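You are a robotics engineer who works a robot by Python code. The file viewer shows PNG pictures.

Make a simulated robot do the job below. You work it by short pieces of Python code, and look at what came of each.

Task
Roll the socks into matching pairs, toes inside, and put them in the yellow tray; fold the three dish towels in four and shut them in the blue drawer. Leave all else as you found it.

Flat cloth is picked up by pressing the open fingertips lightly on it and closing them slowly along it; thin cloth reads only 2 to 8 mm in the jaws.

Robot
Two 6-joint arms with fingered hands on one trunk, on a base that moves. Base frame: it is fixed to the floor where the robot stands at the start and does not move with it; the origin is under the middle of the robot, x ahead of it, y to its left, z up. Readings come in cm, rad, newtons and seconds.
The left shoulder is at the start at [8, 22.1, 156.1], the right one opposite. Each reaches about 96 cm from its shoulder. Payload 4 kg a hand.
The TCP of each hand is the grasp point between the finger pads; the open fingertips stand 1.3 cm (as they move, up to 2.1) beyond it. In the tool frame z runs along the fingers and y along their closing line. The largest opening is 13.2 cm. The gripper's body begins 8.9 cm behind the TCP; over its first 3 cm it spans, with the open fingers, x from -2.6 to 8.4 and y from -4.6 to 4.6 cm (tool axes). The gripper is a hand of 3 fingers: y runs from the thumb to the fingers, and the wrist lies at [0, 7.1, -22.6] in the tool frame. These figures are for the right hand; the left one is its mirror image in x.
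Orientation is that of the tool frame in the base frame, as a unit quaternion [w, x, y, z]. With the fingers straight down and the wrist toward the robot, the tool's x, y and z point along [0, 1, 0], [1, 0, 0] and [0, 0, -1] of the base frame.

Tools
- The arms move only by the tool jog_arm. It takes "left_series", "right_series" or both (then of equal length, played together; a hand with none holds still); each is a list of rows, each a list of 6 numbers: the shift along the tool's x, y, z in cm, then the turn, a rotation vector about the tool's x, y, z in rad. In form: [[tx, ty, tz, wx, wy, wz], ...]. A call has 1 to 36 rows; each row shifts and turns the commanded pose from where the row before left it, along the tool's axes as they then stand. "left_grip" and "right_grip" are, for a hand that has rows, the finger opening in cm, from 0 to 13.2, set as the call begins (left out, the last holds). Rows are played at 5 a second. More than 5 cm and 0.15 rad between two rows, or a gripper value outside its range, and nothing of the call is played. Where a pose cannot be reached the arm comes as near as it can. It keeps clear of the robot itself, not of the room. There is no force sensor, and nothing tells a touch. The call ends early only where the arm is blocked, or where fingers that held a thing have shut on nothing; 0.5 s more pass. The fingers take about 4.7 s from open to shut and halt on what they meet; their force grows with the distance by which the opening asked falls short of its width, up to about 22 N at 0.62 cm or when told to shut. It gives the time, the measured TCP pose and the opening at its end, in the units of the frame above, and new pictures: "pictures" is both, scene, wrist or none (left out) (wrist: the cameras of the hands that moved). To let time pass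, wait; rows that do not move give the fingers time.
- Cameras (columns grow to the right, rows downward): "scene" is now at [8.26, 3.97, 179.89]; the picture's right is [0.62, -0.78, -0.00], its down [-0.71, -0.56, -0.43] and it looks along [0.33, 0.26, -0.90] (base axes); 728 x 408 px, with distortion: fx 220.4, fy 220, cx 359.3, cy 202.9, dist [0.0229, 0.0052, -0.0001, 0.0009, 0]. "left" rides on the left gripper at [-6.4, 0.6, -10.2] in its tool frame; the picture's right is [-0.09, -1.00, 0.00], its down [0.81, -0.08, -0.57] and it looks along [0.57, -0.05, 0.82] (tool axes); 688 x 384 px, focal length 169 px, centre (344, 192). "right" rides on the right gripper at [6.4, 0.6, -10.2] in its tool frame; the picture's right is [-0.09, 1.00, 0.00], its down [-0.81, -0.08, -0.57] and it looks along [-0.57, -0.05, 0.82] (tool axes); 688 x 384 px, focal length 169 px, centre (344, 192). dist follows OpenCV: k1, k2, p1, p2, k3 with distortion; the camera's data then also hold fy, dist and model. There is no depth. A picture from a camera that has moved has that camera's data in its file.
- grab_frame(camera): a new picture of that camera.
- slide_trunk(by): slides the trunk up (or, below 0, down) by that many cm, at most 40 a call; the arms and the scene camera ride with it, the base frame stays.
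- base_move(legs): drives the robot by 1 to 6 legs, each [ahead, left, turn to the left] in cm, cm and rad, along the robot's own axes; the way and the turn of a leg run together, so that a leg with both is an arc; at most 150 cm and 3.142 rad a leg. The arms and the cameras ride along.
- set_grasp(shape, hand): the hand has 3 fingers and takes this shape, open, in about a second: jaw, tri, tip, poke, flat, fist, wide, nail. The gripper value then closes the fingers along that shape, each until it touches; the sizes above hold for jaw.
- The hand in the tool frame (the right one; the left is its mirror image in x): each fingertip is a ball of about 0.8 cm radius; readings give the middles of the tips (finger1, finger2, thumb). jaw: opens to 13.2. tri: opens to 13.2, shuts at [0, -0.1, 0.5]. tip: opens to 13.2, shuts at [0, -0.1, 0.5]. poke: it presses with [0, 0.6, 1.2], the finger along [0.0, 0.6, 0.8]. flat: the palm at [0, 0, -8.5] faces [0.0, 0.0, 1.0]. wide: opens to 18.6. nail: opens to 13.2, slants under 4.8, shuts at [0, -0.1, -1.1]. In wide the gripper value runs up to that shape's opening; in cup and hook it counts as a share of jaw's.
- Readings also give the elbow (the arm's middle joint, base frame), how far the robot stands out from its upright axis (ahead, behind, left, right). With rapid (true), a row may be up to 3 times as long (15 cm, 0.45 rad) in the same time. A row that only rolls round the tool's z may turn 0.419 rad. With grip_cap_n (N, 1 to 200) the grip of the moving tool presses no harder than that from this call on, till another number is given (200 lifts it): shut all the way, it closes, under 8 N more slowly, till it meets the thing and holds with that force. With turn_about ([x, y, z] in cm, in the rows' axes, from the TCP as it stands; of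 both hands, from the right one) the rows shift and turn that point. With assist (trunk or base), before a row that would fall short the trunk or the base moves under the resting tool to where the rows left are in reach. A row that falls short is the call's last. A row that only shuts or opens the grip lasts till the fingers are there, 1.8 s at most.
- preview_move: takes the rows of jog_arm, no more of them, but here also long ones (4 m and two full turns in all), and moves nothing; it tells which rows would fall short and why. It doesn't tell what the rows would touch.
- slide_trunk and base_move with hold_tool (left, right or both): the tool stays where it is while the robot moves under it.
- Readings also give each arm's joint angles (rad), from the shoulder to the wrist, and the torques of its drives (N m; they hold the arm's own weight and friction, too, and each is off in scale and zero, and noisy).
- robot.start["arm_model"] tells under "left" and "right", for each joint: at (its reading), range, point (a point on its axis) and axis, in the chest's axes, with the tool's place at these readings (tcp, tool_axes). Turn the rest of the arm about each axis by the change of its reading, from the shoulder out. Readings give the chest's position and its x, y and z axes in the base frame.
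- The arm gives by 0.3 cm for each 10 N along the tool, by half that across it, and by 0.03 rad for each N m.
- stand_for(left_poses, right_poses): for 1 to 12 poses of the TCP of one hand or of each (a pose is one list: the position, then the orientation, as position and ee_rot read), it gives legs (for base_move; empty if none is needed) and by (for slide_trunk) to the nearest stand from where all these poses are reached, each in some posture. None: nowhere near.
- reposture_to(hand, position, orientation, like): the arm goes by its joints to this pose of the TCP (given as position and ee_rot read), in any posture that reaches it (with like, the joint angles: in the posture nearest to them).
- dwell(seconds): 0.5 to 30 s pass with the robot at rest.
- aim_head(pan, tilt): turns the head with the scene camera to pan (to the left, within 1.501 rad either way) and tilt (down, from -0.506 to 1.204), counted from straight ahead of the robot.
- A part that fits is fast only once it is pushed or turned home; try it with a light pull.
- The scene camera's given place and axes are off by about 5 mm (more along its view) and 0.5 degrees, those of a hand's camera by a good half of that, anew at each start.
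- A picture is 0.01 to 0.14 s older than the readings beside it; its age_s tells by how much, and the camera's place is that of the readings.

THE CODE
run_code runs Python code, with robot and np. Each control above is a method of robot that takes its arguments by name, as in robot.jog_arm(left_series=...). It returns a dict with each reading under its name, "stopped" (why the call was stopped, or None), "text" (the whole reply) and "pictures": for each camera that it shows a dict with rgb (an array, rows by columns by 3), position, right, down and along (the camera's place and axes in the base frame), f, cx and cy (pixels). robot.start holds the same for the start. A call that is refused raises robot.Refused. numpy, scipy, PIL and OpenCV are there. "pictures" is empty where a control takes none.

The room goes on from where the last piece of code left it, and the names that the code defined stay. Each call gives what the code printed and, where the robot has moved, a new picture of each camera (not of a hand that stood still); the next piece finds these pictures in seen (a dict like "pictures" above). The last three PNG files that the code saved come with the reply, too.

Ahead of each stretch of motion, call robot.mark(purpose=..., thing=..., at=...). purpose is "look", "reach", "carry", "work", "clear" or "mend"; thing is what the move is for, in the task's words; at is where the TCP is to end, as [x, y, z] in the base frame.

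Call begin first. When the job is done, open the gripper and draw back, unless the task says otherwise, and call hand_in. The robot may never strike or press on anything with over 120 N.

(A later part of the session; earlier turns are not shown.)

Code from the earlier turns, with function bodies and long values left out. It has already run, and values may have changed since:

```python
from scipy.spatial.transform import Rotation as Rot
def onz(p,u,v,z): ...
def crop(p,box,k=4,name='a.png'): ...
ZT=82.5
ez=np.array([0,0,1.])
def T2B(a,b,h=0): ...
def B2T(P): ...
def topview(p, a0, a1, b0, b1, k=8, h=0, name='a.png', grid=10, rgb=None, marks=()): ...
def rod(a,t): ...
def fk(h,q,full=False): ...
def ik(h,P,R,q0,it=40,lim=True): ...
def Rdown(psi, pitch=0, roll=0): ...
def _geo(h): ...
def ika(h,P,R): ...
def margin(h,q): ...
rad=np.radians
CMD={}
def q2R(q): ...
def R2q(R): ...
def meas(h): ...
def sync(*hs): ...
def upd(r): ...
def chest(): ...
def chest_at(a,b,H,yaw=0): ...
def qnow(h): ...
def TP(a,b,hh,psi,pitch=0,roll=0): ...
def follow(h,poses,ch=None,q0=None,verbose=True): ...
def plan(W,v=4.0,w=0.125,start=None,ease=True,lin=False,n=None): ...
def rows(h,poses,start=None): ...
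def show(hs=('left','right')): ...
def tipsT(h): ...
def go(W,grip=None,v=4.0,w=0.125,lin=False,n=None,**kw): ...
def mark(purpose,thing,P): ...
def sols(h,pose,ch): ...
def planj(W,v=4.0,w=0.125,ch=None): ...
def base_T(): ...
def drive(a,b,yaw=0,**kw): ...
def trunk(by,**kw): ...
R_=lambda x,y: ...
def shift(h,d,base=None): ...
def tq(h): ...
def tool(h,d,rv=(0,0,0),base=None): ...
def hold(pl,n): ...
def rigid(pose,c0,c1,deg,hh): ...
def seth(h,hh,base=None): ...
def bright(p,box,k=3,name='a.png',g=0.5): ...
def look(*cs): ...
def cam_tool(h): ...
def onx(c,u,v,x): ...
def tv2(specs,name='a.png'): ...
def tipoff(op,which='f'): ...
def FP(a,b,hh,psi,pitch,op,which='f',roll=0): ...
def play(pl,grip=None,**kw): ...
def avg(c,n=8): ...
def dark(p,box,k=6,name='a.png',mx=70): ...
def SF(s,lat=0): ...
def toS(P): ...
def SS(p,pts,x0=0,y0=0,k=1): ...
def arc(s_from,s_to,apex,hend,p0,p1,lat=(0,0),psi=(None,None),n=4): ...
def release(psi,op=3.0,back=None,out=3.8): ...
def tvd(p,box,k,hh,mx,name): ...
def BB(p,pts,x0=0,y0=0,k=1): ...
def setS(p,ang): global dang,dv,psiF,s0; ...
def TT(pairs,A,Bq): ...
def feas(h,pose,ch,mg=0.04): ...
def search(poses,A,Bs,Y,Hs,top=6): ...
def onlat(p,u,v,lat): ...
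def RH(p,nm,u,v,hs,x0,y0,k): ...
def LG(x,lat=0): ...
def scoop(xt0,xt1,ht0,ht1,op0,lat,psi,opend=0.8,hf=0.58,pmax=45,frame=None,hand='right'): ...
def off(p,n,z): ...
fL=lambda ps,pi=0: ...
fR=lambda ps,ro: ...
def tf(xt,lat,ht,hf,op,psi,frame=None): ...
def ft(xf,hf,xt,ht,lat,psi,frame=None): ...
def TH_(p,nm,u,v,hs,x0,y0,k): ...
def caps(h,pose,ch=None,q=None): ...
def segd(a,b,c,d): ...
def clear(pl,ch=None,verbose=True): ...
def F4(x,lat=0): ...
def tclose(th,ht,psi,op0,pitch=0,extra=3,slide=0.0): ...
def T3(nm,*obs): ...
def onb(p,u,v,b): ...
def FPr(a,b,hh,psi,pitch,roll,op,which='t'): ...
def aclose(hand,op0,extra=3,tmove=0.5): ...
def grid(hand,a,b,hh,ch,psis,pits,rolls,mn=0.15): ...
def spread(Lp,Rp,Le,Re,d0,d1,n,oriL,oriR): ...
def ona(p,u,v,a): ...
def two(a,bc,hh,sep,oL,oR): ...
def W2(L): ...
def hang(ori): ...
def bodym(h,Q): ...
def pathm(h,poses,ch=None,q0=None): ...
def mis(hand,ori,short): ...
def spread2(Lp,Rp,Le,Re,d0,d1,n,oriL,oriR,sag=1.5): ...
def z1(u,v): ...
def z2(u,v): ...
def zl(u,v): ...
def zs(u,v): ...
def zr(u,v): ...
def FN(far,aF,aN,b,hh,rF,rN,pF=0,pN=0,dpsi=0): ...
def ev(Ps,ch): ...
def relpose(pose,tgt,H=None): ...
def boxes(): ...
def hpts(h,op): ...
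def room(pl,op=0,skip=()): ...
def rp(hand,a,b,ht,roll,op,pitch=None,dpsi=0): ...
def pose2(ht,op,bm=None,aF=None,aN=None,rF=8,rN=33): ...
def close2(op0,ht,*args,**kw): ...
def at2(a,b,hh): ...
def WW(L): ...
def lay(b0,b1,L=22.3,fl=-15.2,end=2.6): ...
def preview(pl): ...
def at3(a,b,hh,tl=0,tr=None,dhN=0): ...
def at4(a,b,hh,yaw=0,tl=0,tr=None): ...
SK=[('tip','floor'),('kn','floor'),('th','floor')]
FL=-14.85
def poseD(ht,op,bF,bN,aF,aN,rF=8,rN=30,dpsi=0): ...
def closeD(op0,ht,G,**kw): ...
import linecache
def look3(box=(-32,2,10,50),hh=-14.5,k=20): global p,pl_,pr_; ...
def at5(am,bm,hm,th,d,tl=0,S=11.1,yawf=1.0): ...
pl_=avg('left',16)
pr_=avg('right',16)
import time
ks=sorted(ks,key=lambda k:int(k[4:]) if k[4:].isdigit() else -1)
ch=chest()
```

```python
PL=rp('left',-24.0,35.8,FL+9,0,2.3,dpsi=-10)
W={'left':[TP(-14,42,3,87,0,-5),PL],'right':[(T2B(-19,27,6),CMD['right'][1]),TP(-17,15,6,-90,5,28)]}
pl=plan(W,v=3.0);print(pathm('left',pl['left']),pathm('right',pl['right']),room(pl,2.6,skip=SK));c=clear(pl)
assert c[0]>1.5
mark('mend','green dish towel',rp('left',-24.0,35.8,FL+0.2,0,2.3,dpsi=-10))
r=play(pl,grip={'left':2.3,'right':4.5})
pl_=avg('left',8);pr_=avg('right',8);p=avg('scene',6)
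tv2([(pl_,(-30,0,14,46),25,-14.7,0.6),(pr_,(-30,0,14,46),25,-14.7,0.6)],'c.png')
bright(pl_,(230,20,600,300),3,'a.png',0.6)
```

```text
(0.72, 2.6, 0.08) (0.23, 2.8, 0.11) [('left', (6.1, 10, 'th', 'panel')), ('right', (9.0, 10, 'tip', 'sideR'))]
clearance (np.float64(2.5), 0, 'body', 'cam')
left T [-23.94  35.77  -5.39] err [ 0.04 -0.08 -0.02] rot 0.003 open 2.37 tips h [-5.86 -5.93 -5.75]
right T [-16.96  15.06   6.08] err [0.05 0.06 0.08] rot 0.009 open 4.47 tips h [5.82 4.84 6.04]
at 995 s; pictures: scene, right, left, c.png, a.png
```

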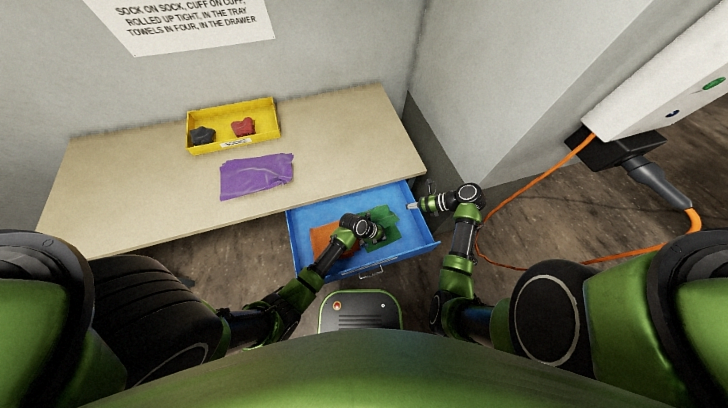

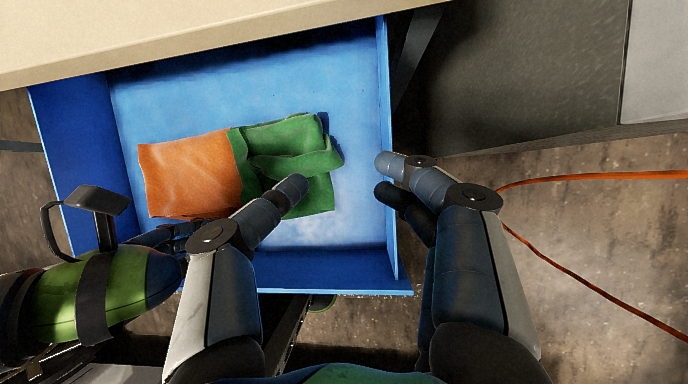

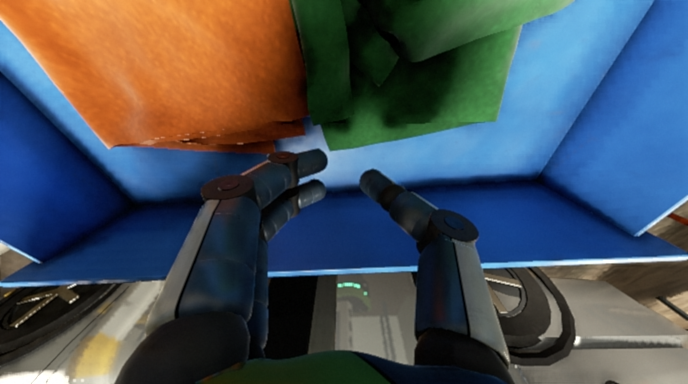

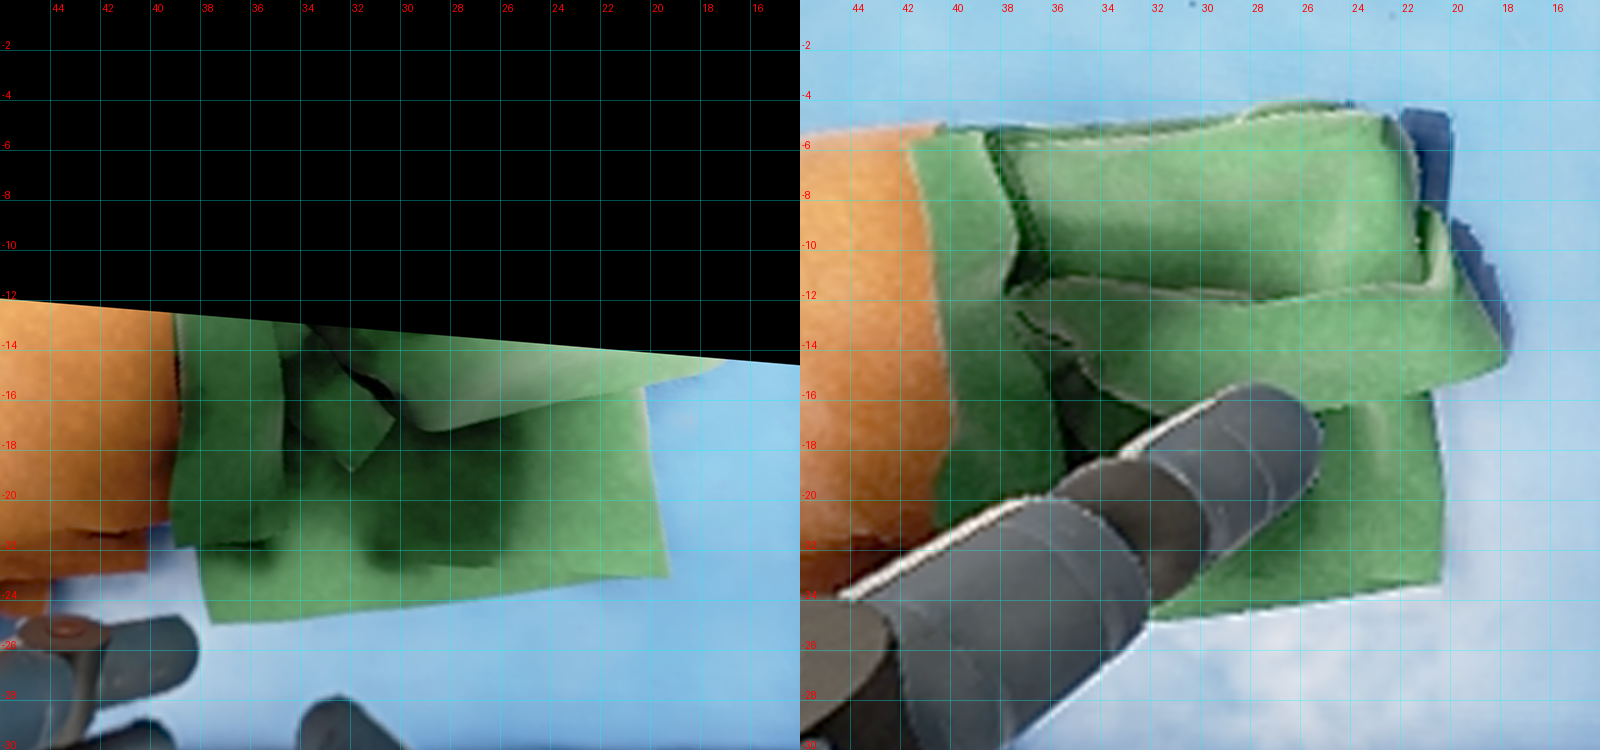

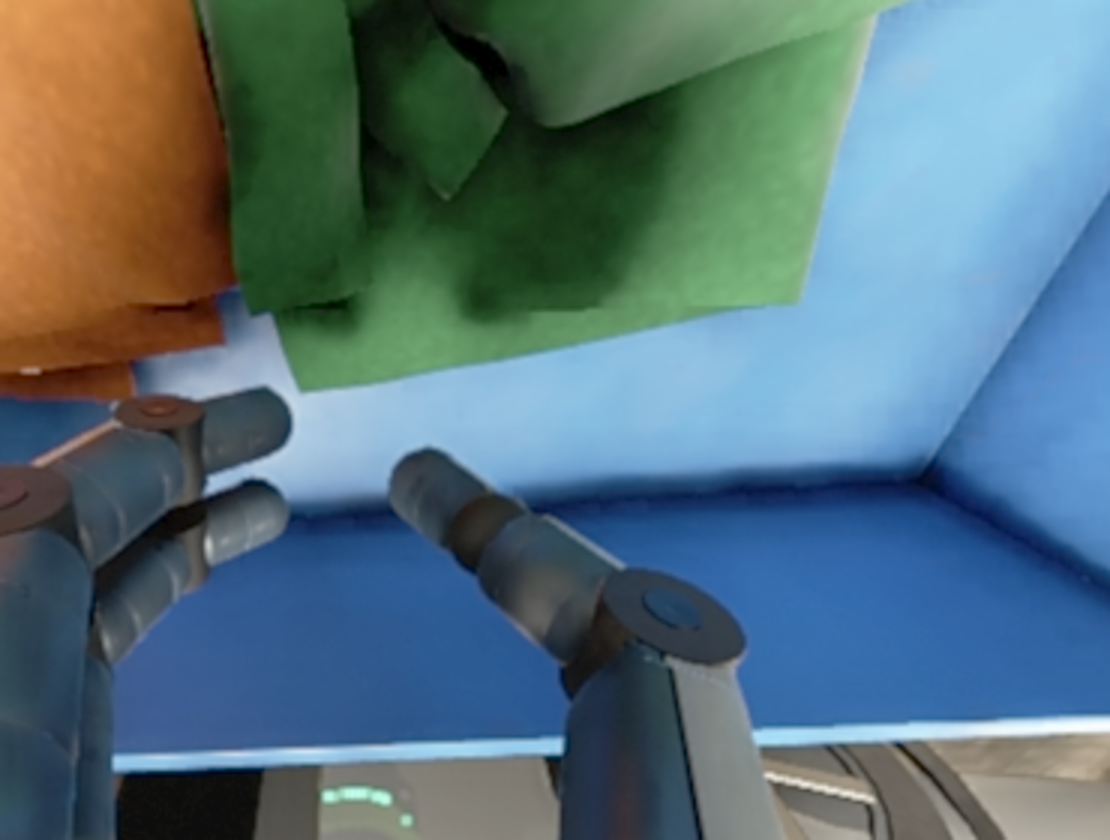

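```python
G=lambda ht,op: rp('left',-23.95,35.0,FL+ht,0,op,dpsi=9)
pl=plan({'left':[G(3,2.3),G(0.15,2.3)]},v=[2,0.8]);print(pathm('left',pl['left']),room(pl,2.3,skip=SK))
r=play(pl);print(tipsT('left'))
p0=avg('left',3);bright(p0,(230,60,480,280),4,'b.png',0.5)
S=[G(0.12,max(0,2.3-0.56*k)) for k in range(1,6)];S+=[S[-1]]*3
r=play({'left':S},grip={'left':0},grip_cap_n=14);print(tipsT('left'))
r=go({'left':[shift('left',[0.1,0,1.5]),shift('left',[0.8,0,5])]},v=[0.6,1.4])
pl_=avg('left',4);pr_=avg('right',4)
bright(pl_,(200,20,560,300),3,'a.png',0.5);bright(pr_,(130,90,380,290),4,'c.png',0.55)
```

```text
(0.58, 2.7, 0.12) [('left', (4.3, 7, 'body', 'panel'))]
left T [-23.88  34.94 -14.01] err [ 0.06 -0.11  0.22] rot 0.004 open 2.29 tips h [-14.5  -14.56 -14.36]
[[-22.95  36.97 -14.5 ]
 [-25.37  36.62 -14.56]
 [-23.49  32.94 -14.36]]
left T [-23.82  34.89 -14.03] err [ 0.12 -0.17  0.23] rot 0.006 open 0.0 tips h [-14.59 -14.55 -14.46]
[[-22.65  35.55 -14.59]
 [-25.08  35.17 -14.55]
 [-23.59  34.04 -14.46]]
left T [-23.1   34.99  -9.33] err [ 0.05 -0.07 -0.07] rot 0.002 open 0.0 tips h [-9.89 -9.84 -9.75]
at 1002 s; pictures: scene, left, b.png, a.png, c.png
```

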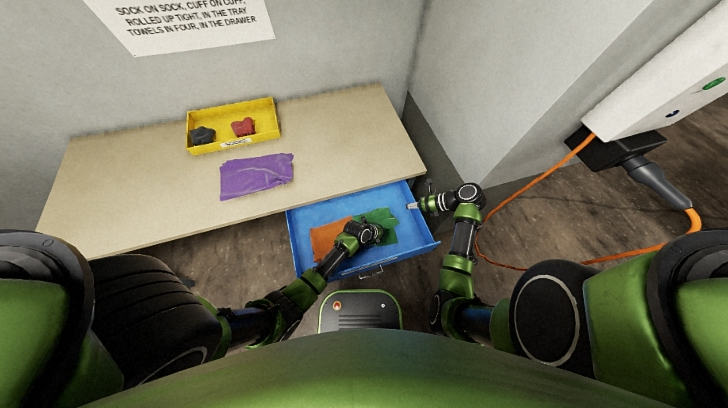

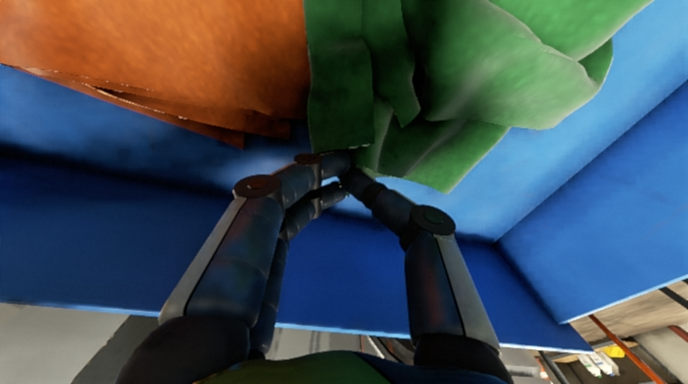

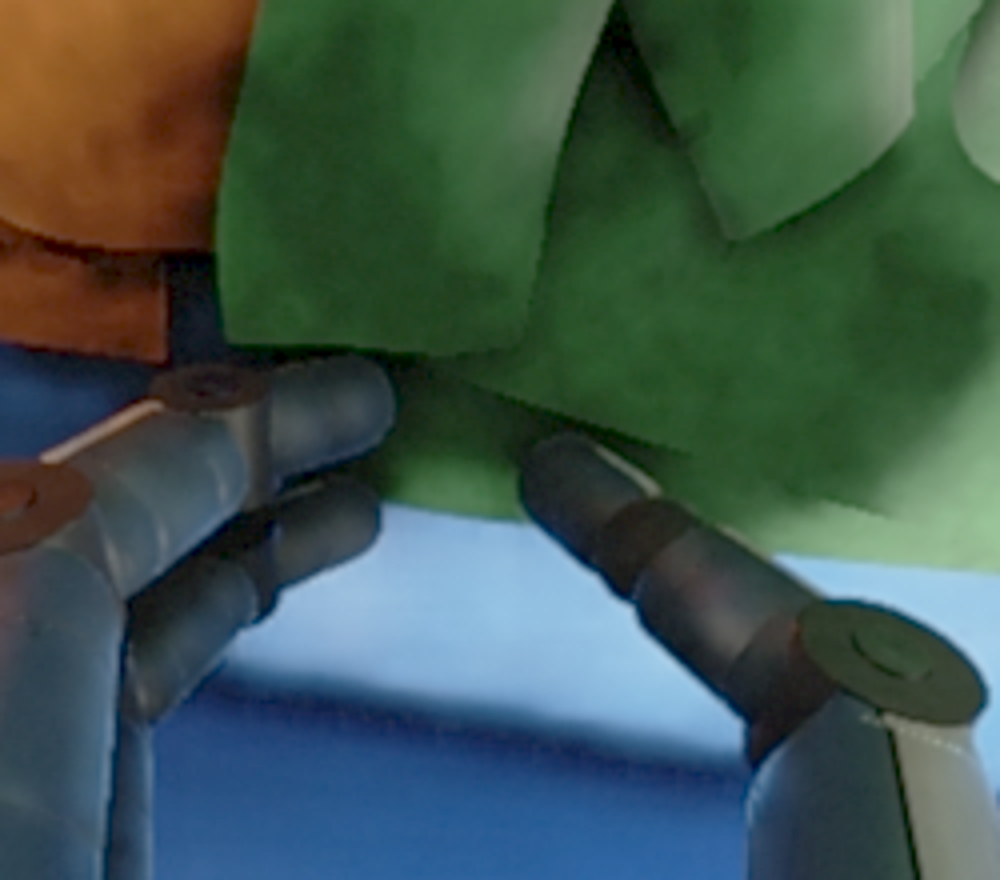

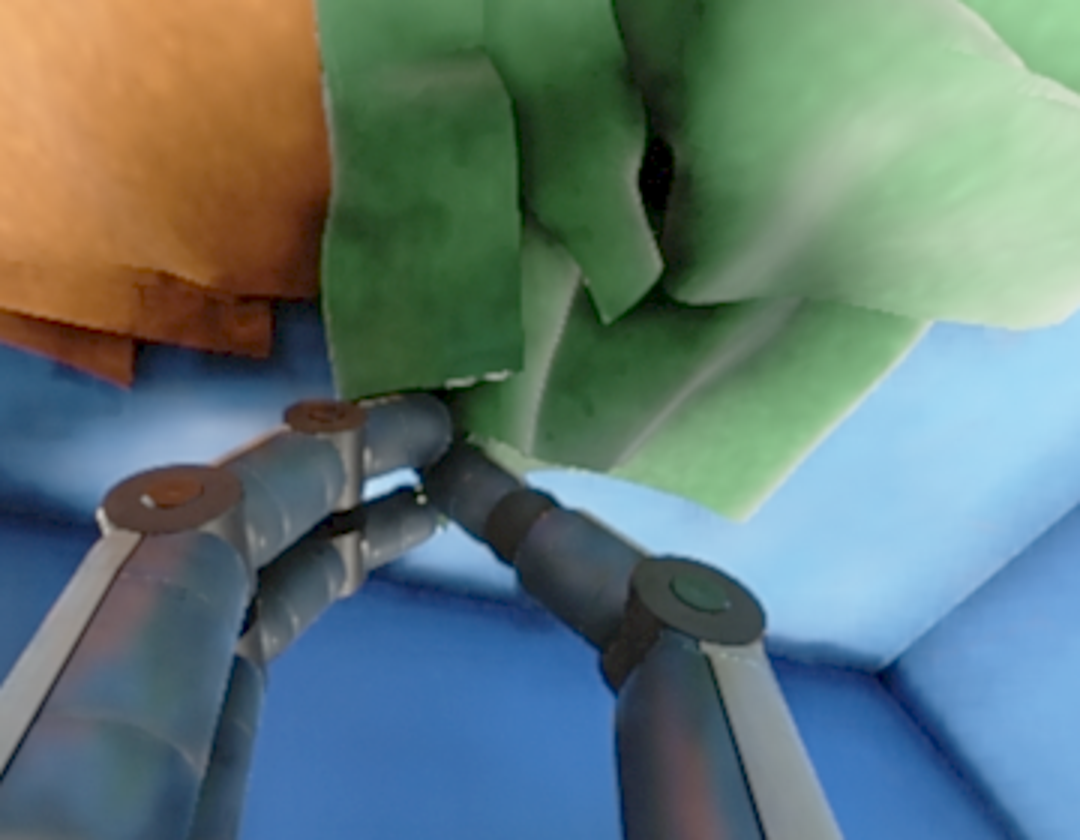

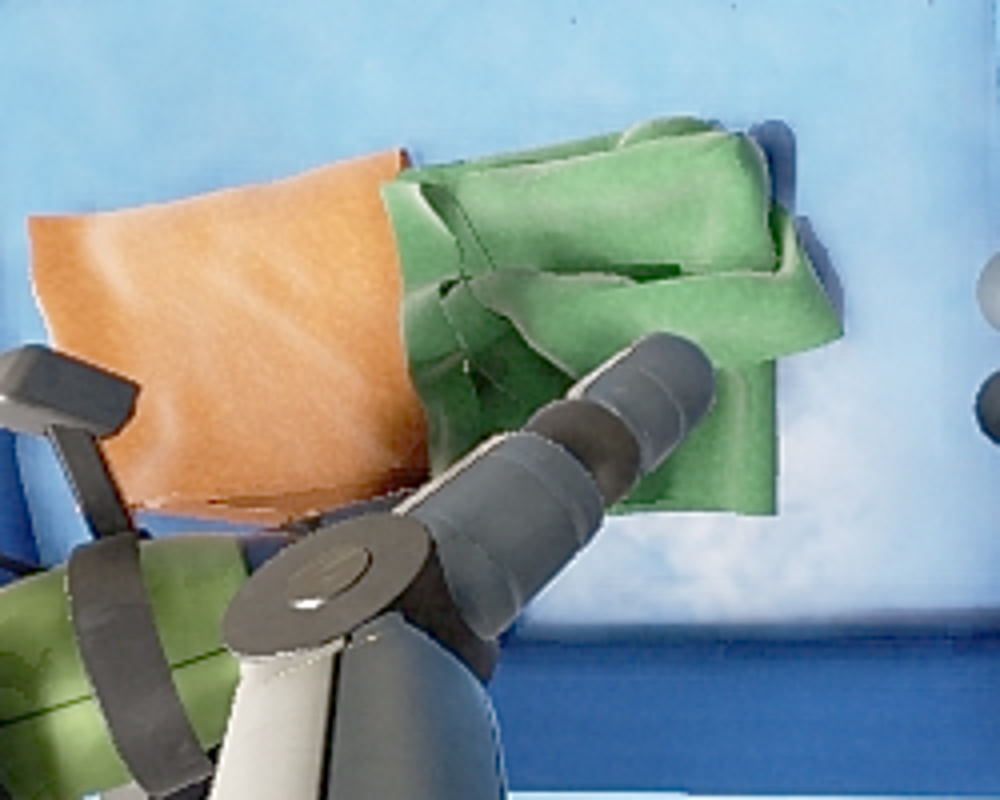

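```python
mark('mend','green dish towel',TP(-5,39,58,75,70))
trunk(12);show();print(chest()[0],base_T())
stand=(-27,119,0)
Lf=relpose(TP(26,121,58,92,70),stand);Rf=relpose(TP(22,100,32,-108,60,0),stand)
print(B2T(Lf[0]),B2T(Rf[0]))
Wl=[TP(-20,33,16,90,8),TP(-16,33,34,82,32),TP(-12,35,49,77,56),Lf]
Wr=[TP(-17,12,20,-98,14,22),TP(-16,12,23,-106,28,14),TP(-15,14,28,-116,45,5),Rf]
pl=plan({'left':Wl,'right':Wr},v=3.0);print(pathm('left',pl['left']),pathm('right',pl['right']),len(pl['left']));clear(pl);print(preview(pl))
```

```text
chest [-0.38, 46.06, 156.11]
left T [-23.1   35.01   2.61] err [0. 0. 0.] rot 0.000 open 0.0 tips h [2.05 2.1  2.19]
right T [-16.96  15.07  18.04] err [0. 0. 0.] rot 0.000 open 4.47 tips h [17.78 16.81 18.  ]
[ -0.38  46.06 156.11] (np.float64(-58.53013665201048), np.float64(51.3002076360026), -0.296)
[-6.97 37.6  57.93] [-16.9   18.68  31.92]
(0.49, 2.9, 0.09) (0.11, 4.1, 0.07) 21
clearance (np.float64(13.0), 0, 'wrist', 'body')
True
at 1005 s; pictures: scene, right, left
```

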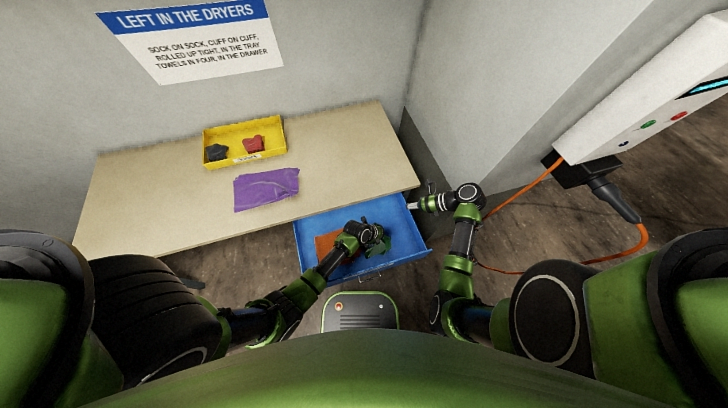

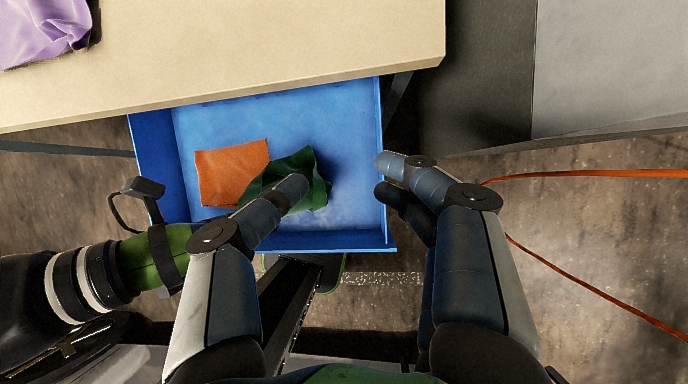

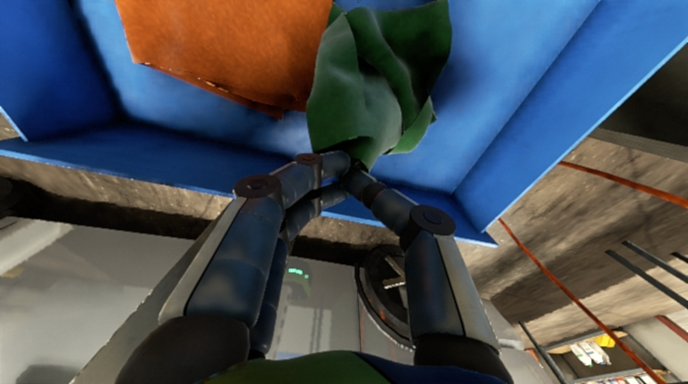

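```python
Wl=[TP(-20,31,16,90,8),TP(-16,30.5,34,82,32),TP(-12,33,49,77,56),Lf]
Wr=[TP(-17,11,20,-98,14,22),TP(-16,11,23,-106,28,14),TP(-15,13,28,-116,45,5),Rf]
pl=plan({'left':Wl,'right':Wr},v=2.8);print(pathm('left',pl['left']),pathm('right',pl['right']),len(pl['left']));clear(pl)
r=play(pl)
pl_=avg('left',3);pr=avg('right',4);ps=avg('scene',4)
bright(pr,(0,0,688,384),2,'a.png',0.55);bright(ps,(280,120,460,300),5,'b.png',0.55)
```

```text
(0.52, 3.2, 0.09) (0.1, 4.1, 0.06) 23
clearance (np.float64(12.9), 0, 'wrist', 'body')
left T [-7.11 37.46 58.06] err [-0.16 -0.13  0.13] rot 0.006 open 0.0 tips h [57.41 57.43 58.64]
right T [-16.87  18.68  32.07] err [ 0.03 -0.01  0.15] rot 0.006 open 4.47 tips h [29.04 29.25 34.7 ]
at 1015 s; pictures: scene, right, left, a.png, b.png
```

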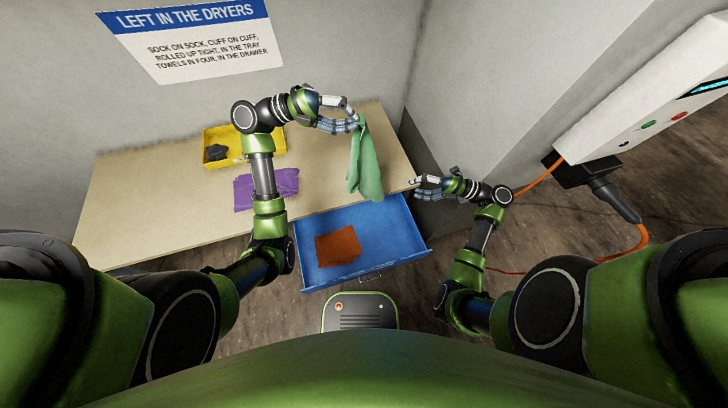

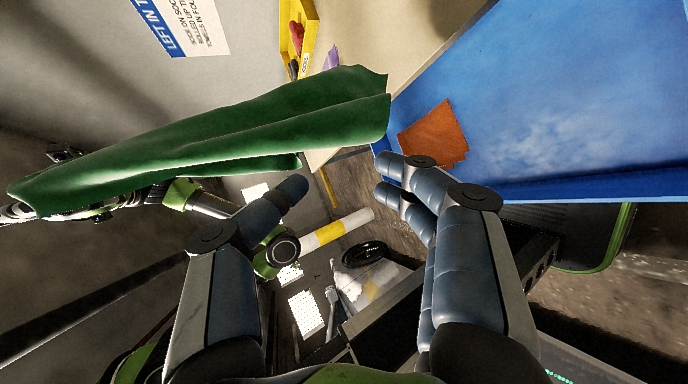

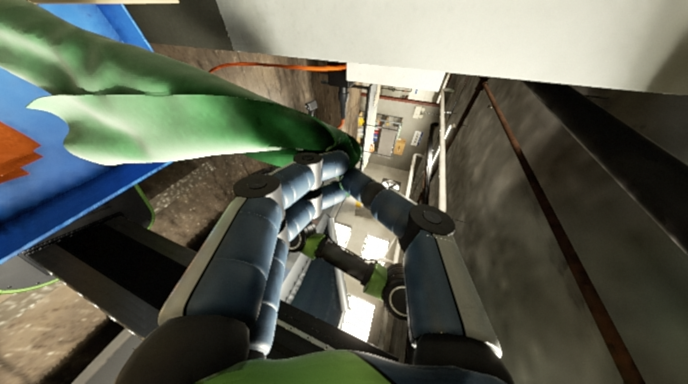

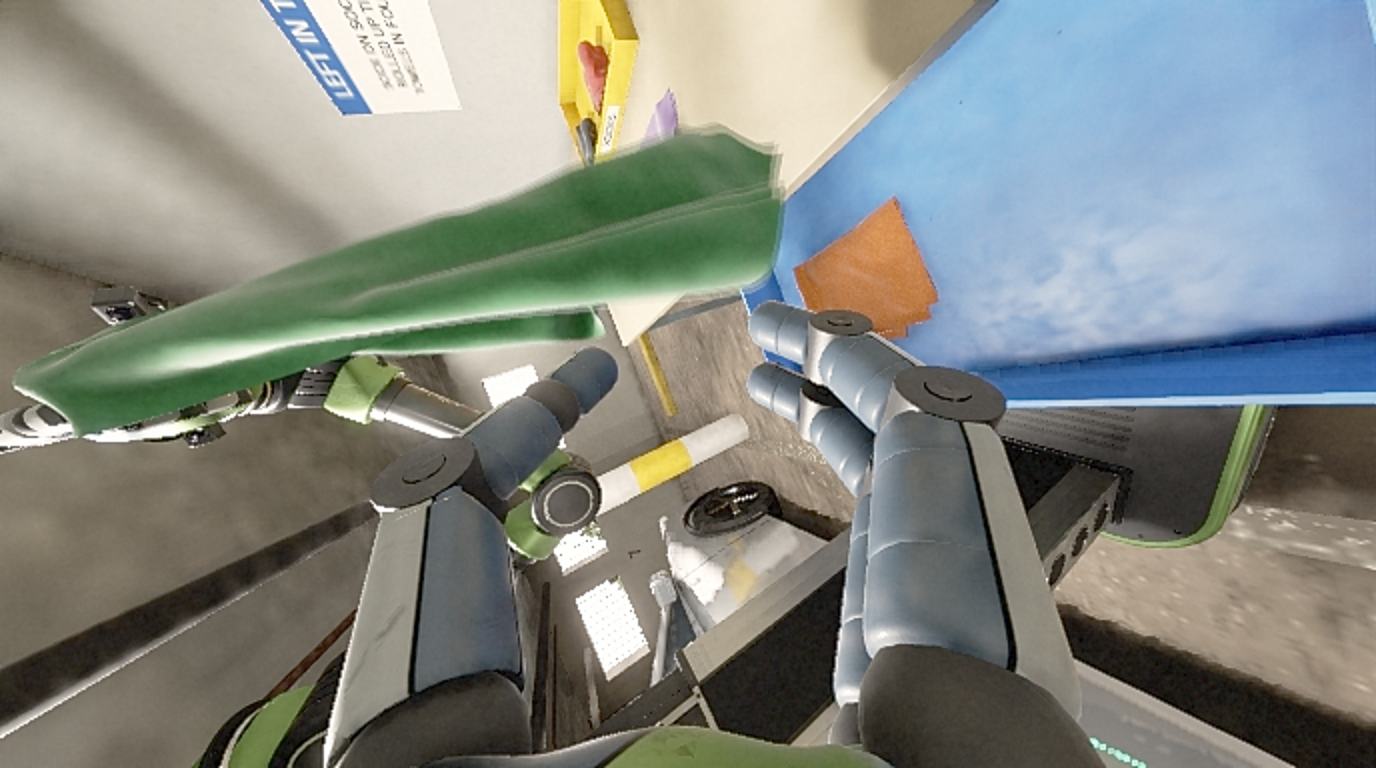

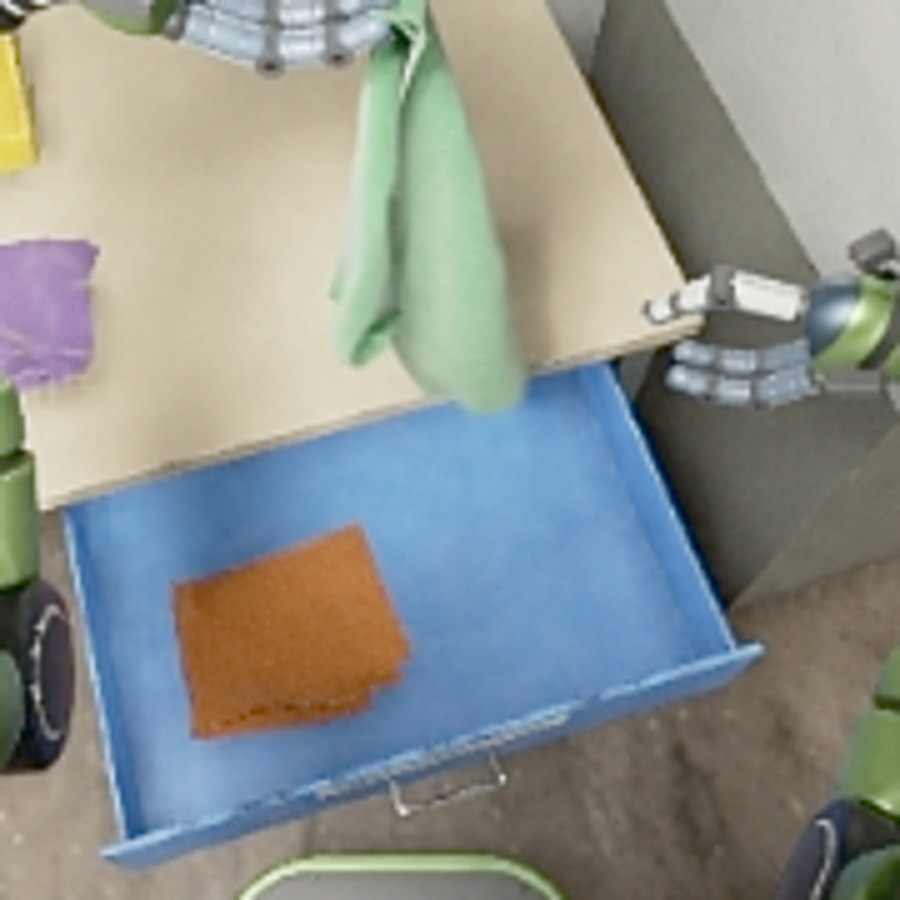

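```python
mark('mend','green dish towel',TP(26,121,58,92,70))
r=drive(*stand);show();print(r['stopped'])
upd(robot.dwell(seconds=2.5))
pl_=avg('left',3);pr=avg('right',3);ps=avg('scene',5)
bright(pr,(140,30,450,220),4,'a.png',0.42);bright(ps,(320,105,410,225),9,'b.png',0.55);bright(pl_,(0,0,380,210),3,'c.png',0.6)
```

```text
base [-27.02 119.23  -0.  ]
left T [ 26.03 120.93  58.11] err [0. 0. 0.] rot 0.000 open 0.0 tips h [57.46 57.48 58.69]
right T [ 22.14 100.1   32.07] err [0. 0. 0.] rot 0.000 open 4.47 tips h [29.04 29.24 34.7 ]
None
at 1023 s; pictures: scene, right, left, a.png, b.png, c.png
```

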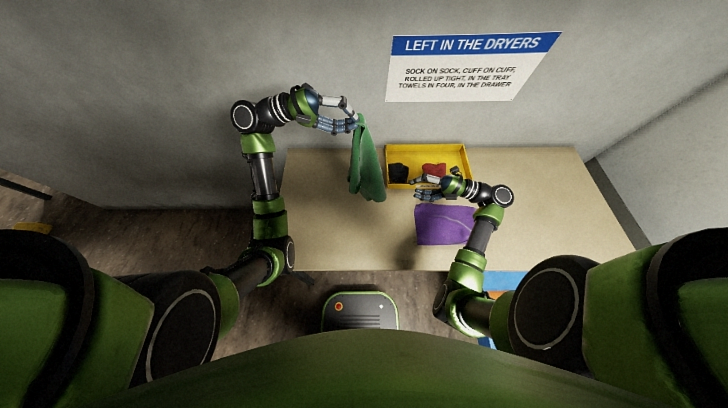

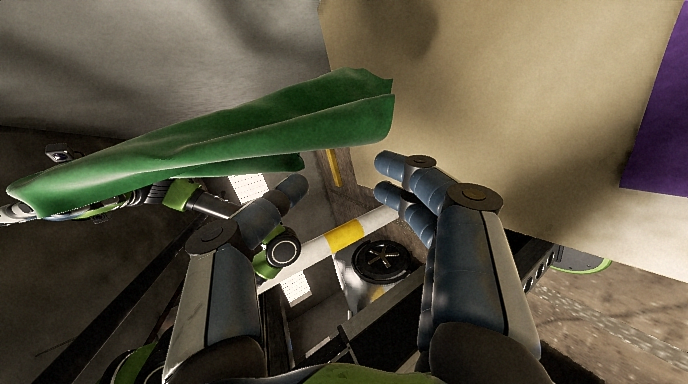

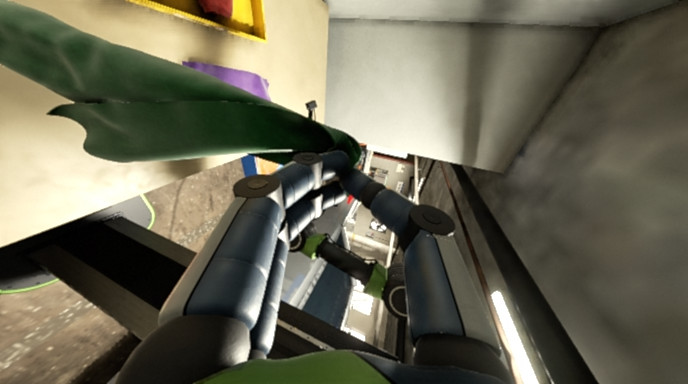

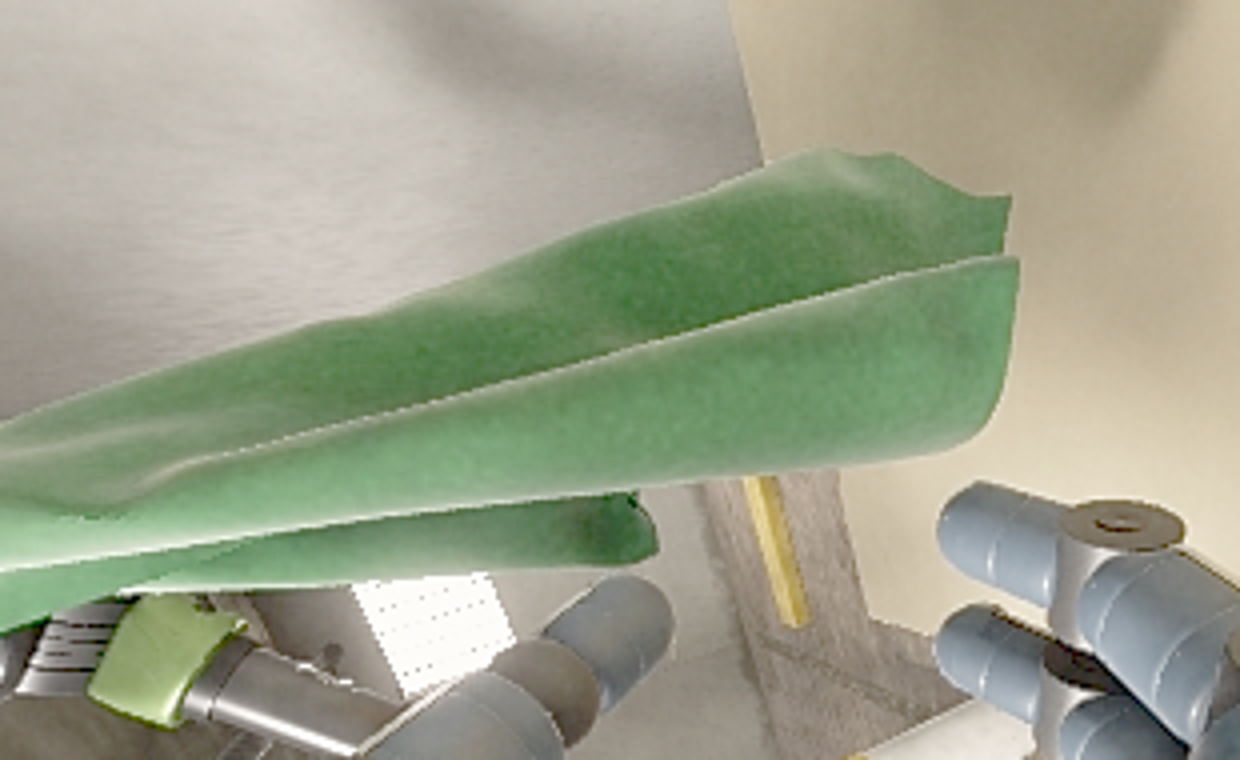

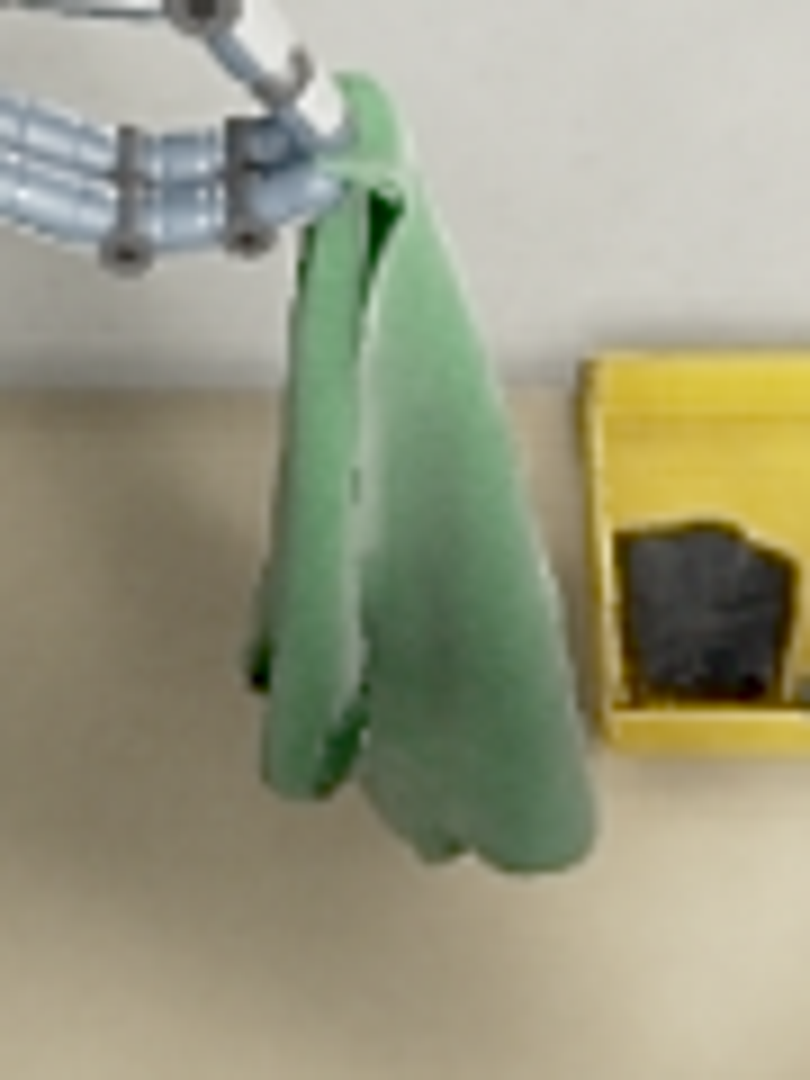

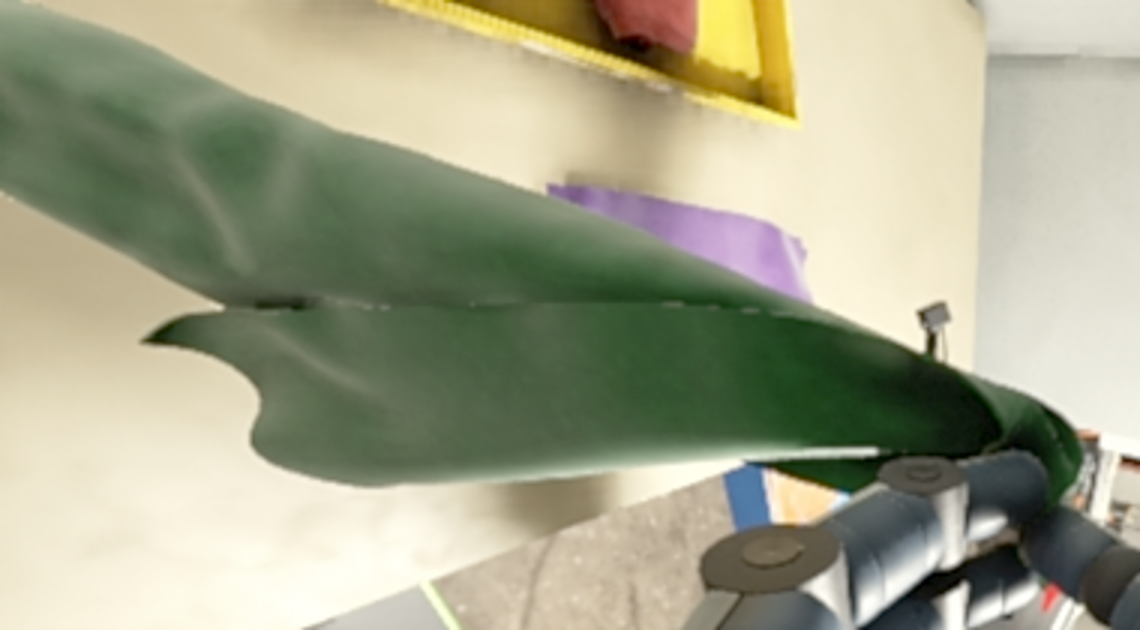

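```python
Lp=B2T(CMD['left'][0]);print(Lp,B2T(np.array(pr['position'])))
def along(p,u,v,bs):
    return [(np.round(onb(p,u,v,b),1),round(float(np.linalg.norm(onb(p,u,v,b)-Lp)),1)) for b in bs]
for nm,u,v in [('cornerA',1018,258),('lobe bottom',985,425),('cornerB',1012,197),('hemA mid',600,358),('hemA top',185,468),('short lobe',640,495),('short lobe2',658,552)]:
    print(nm,along(pr,140+u/4,30+v/4,(112,115,118,121,124)))
for nm,u,v in [('right lobe',540,868),('right lobe edge',595,820),('tip',435,860),('left lobe',300,795),('dark',260,690)]:
    print(nm,[B2T(onz(ps,320+u/9,105+v/9,ZT+hh)).round(1) for hh in (6,12,18,24,28)])
T3('C2',(pl_,143/3,343/3),(ps,320+260/9,105+690/9))
```

```text
[ 26.03 120.93  58.11] [25.53 89.5  36.64]
cornerA [(array([ 29.1, 112. ,  15. ]), 44.1), (array([ 29.6, 115. ,  12.1]), 46.5), (array([ 30. , 118. ,   9.2]), 49.2), (array([ 30.5, 121. ,   6.3]), 52.0), (array([ 31. , 124. ,   3.5]), 54.9)]
lobe bottom [(array([ 23.4, 112. ,  17.9]), 41.3), (array([ 23.1, 115. ,  15.3]), 43.3), (array([ 22.8, 118. ,  12.8]), 45.5), (array([ 22.5, 121. ,  10.3]), 47.9), (array([ 22.2, 124. ,   7.8]), 50.5)]
cornerB [(array([ 31.2, 112. ,  14.9]), 44.4), (array([ 31.9, 115. ,  12. ]), 46.9), (array([ 32.7, 118. ,   9.1]), 49.5), (array([ 33.4, 121. ,   6.2]), 52.4), (array([ 34.2, 124. ,   3.3]), 55.5)]
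hemA mid [(array([ 28.6, 112. ,  31.8]), 27.9), (array([ 29. , 115. ,  31.2]), 27.7), (array([ 29.4, 118. ,  30.5]), 28.0), (array([ 29.8, 121. ,  29.9]), 28.5), (array([ 30.2, 124. ,  29.2]), 29.4)]
hemA top [(array([ 28. , 112. ,  42.5]), 18.1), (array([ 28.3, 115. ,  43.3]), 16.1), (array([ 28.7, 118. ,  44.1]), 14.6), (array([ 29. , 121. ,  44.9]), 13.5), (array([ 29.3, 124. ,  45.7]), 13.2)]
short lobe [(array([ 24.4, 112. ,  32. ]), 27.6), (array([ 24.3, 115. ,  31.3]), 27.5), (array([ 24.1, 118. ,  30.7]), 27.6), (array([ 24. , 121. ,  30.1]), 28.1), (array([ 23.8, 124. ,  29.5]), 28.9)]
short lobe2 [(array([ 22.5, 112. ,  32. ]), 27.8), (array([ 22.1, 115. ,  31.4]), 27.6), (array([ 21.7, 118. ,  30.7]), 27.9), (array([ 21.3, 121. ,  30.1]), 28.4), (array([ 20.9, 124. ,  29.5]), 29.2)]
right lobe [array([ 30.1, 109.4,   6. ]), array([ 27. , 110.1,  12. ]), array([ 23.9, 110.7,  18. ]), array([ 20.8, 111.3,  24. ]), array([ 18.8, 111.8,  28. ])]
right lobe edge [array([ 32.9, 106.4,   6. ]), array([ 29.7, 107.2,  12. ]), array([ 26.4, 108.1,  18. ]), array([ 23.1, 108.9,  24. ]), array([ 20.9, 109.5,  28. ])]
tip [array([ 30.6, 114.9,   6. ]), array([ 27.5, 115.1,  12. ]), array([ 24.3, 115.4,  18. ]), array([ 21.2, 115.7,  24. ]), array([ 19.1, 115.9,  28. ])]
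left lobe [array([ 34.5, 121.9,   6. ]), array([ 31.1, 121.8,  12. ]), array([ 27.7, 121.6,  18. ]), array([ 24.3, 121.4,  24. ]), array([ 22.1, 121.3,  28. ])]
dark [array([ 41.1, 124.2,   6. ]), array([ 37.2, 123.9,  12. ]), array([ 33.4, 123.5,  18. ]), array([ 29.6, 123.2,  24. ]), array([ 27.1, 123. ,  28. ])]
C2 [ 26.6 123.4  28.5] [0.5 0.5]
at 1023 s; pictures: none, as the robot has not moved
```

```python
ch=chest()
for psi in (92,75,60,45,30):
    print('L',psi,[round(feas('left',TP(a,b,58,psi,70),ch),2) for a,b in ((26,121),(20,124),(16,128),(12,124),(20,134))])
for psi in (-30,-15,0,15,30):
    print('R',psi,[[round(feas('right',TP(a,b,21,psi,0,ro),ch),2) for ro in (60,75)] for a,b in ((27,109),(20,112),(14,114),(10,118),(14,124))])
for P in [TP(16,101,34,0,-20,10),TP(16,101,34,-20,-20,10),TP(27,101,19,0,-10,0),TP(35,101,13,0,-15,0),TP(26,101,11,0,-40,0),TP(20,101,3,0,-50,0),TP(20,101,3,-20,-50,0)]:
    print(round(feas('right',P,ch),2),end=' ')
```

```text
L 92 [0.62, 0.43, 0.34, 0.19, 0.42]
L 75 [0.4, 0.39, 0.34, 0.39, 0.24]
L 60 [0.19, 0.21, 0.19, 0.27, 0.07]
L 45 [-0.02, 0.03, 0.04, 0.13, -0.08]
L 30 [-0.25, -0.14, -0.1, -0.01, -0.22]
R -30 [[0.04, 0.06], [0.07, 0.08], [0.1, 0.1], [0.24, 0.23], [0.41, np.float64(0.4)]]
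R -15 [[-0.15, -0.14], [-0.15, -0.14], [-0.13, -0.13], [-0.02, -0.03], [0.13, 0.14]]
R 0 [[-0.27, -0.21], [-0.32, -0.31], [-0.31, -0.31], [-0.23, -0.23], [-0.1, -0.09]]
R 15 [[-0.27, -9], [-0.43, -0.39], [-0.45, -0.45], [-0.39, -0.39], [-0.27, -0.26]]
R 30 [[-9, -9], [-0.46, -9], [-0.54, -0.51], [-0.52, -0.51], [-0.39, -0.36]]
-0.66 -0.57 -0.3 0.06 0.36 0.4 0.43
at 1023 s; pictures: none, as the robot has not moved
```

```python
def bestori(h,a,b,hh,ideal,ch,m=0.12):
    R0=TP(0,0,0,*ideal)[1];out=[]
    for psi in range(-90,31,15):
        for pit in range(-60,21,20):
            for ro in range(-20,61,20):
                R=TP(0,0,0,psi,pit,ro)[1];out.append((np.degrees(np.linalg.norm(Rot.from_matrix(R0.T@R).as_rotvec())),psi,pit,ro))
    out.sort()
    for d,psi,pit,ro in out:
        f=feas(h,TP(a,b,hh,psi,pit,ro),ch)
        if f>m: return round(d),psi,pit,ro,round(f,2)
t0=time.time()
for ba in (-27,):
    c=chest_at(ba,119,156.1,0)
    for a,hh,idl in [(16,34,(0,0,0)),(20.5,25,(0,0,0)),(27,19,(0,0,0)),(35.5,13,(0,0,0)),(27,11,(0,-40,0)),(20,3,(0,-55,0))]:
        print(ba,a,hh,bestori('right',a,100,hh,idl,c),round(time.time()-t0))
```

```text
-27 16 34 (77, -60, -60, 20, 0.17) 0
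-27 20.5 25 (49, -30, -40, 20, 0.16) 0
-27 27 19 (40, 0, -40, 0, 0.19) 0
-27 35.5 13 (20, 0, -20, 0, 0.12) 0
-27 27 11 (0, 0, -40, 0, 0.42) 0
-27 20 3 (5, 0, -60, 0, np.float64(0.42)) 0
at 1023 s; pictures: none, as the robot has not moved
```

```python
ch=chest();res=[]
for a in (6,12,18,24,30):
  for b in (116,124,132,140):
    bl=None
    for psi in range(-10,80,10):
        for pit in (70,55,40,25):
            for ro in (0,-15,15):
                if feas('left',TP(a,b,56,psi,pit,ro),ch)>0.08: bl=(psi,pit,ro);break
            if bl:break
        if bl:break
    if not bl: continue
    t=rad(bl[0]-92);ca=a+2.6*np.cos(t)+12*np.sin(t);cb=b+2.6*np.sin(t)-12*np.cos(t);br=None
    for psi in range(30,-50,-10):
        for ro in (75,60,45):
            for pit in (0,-15,15):
                if feas('right',TP(ca,cb,18.5,psi,pit,ro),ch)>0.08: br=(psi,pit,ro);break
            if br:break
        if br:break
    if br: res.append((br[0]-(bl[0]-92),a,b,bl,round(ca),round(cb),br))
for x in sorted(res,reverse=True)[:12]:print(x)
```

```text
(52, 6, 132, (40, 70, -15), -2, 123, (0, -15, 60))
(52, 6, 124, (30, 70, -15), -3, 116, (-10, -15, 45))
(42, 6, 140, (60, 70, -15), 2, 128, (10, -15, 60))
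(32, 30, 140, (70, 70, -15), 28, 128, (10, -15, 60))
(32, 18, 140, (60, 70, -15), 14, 128, (0, -15, 75))
(32, 18, 132, (50, 70, -15), 12, 121, (-10, -15, 75))
(32, 18, 124, (40, 70, -15), 10, 115, (-20, -15, 60))
(32, 18, 116, (30, 70, -15), 9, 108, (-30, -15, 45))
(32, 12, 140, (60, 70, -15), 8, 128, (0, -15, 75))
(32, 12, 132, (50, 70, -15), 6, 121, (-10, -15, 75))
(32, 12, 124, (40, 70, -15), 4, 115, (-20, -15, 60))
(22, 30, 132, (60, 70, -15), 26, 120, (-10, -15, 75))
at 1023 s; pictures: none, as the robot has not moved
```

```python
res=[]
for la,lb in ((9,132),(10,135),(13,134)):
  for lpsi in (42,47,52):
    t=rad(lpsi-92);ca=la+2.6*np.cos(t)+12*np.sin(t);cb=lb+2.6*np.sin(t)-12*np.cos(t)
    Wl=[TP((26+la)/2,(121+lb)/2,57.5,(92+lpsi)/2,70,-7),TP(la,lb,57,lpsi,70,-15)]
    for rpsi in (-5,-15):
        Wr=[TP((22+ca)/2-2,104,27,-60,20,45),TP(ca-1,cb-10,22,rpsi-8,-12,65)]
        pl=plan({'left':Wl,'right':Wr},v=2.6,w=0.13)
        fin=plan({'right':[TP(ca-1,cb+1,20,rpsi,-15,65)]},start={h:pl[h][-1] for h in pl})
        print(la,lb,lpsi,rpsi,round(ca),round(cb),pathm('left',pl['left']),pathm('right',pl['right']+fin['right']),len(pl['left']))
```

```text
9 132 42 -5 1 122 (0.11, 15.2, 0.04) (-0.22, -2.4, 0.18) 17
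9 132 42 -15 1 122 (0.11, 15.2, 0.04) (-0.13, -3.3, 0.22) 16
9 132 47 -5 2 122 (0.15, 14.0, 0.04) (-0.23, -2.1, 0.18) 17
9 132 47 -15 2 122 (0.15, 14.0, 0.04) (-0.13, -2.9, 0.2) 16
9 132 52 -5 3 121 (0.18, 12.7, 0.03) (-0.23, -1.7, 0.17) 17
9 132 52 -15 3 121 (0.18, 12.7, 0.04) (-0.13, -2.5, 0.19) 16
10 135 42 -5 2 125 (0.07, 16.3, 0.05) (-0.16, -1.9, 0.17) 17
10 135 42 -15 2 125 (0.07, 16.3, 0.05) (-0.08, -2.4, 0.2) 16
10 135 47 -5 3 125 (0.1, 15.1, 0.04) (-0.16, -1.6, 0.17) 17
10 135 47 -15 3 125 (0.1, 15.1, 0.04) (-0.08, -2.1, 0.19) 16
10 135 52 -5 4 124 (0.14, 13.9, 0.04) (-0.16, -1.2, 0.16) 17
10 135 52 -15 4 124 (0.14, 13.9, 0.04) (-0.07, -1.8, 0.18) 16
13 134 42 -5 5 124 (0.06, 17.9, 0.05) (-0.15, -0.8, 0.15) 17
13 134 42 -15 5 124 (0.06, 17.9, 0.05) (-0.06, -1.3, 0.17) 16
13 134 47 -5 6 124 (0.1, 17.2, 0.04) (-0.15, -0.5, 0.15) 17
13 134 47 -15 6 124 (0.1, 17.2, 0.04) (-0.06, -1.0, 0.17) 16
13 134 52 -5 7 123 (0.14, 16.0, 0.04) (-0.15, -0.2, 0.14) 17
13 134 52 -15 7 123 (0.14, 16.0, 0.04) (-0.06, -0.7, 0.16) 16
at 1023 s; pictures: none, as the robot has not moved
```

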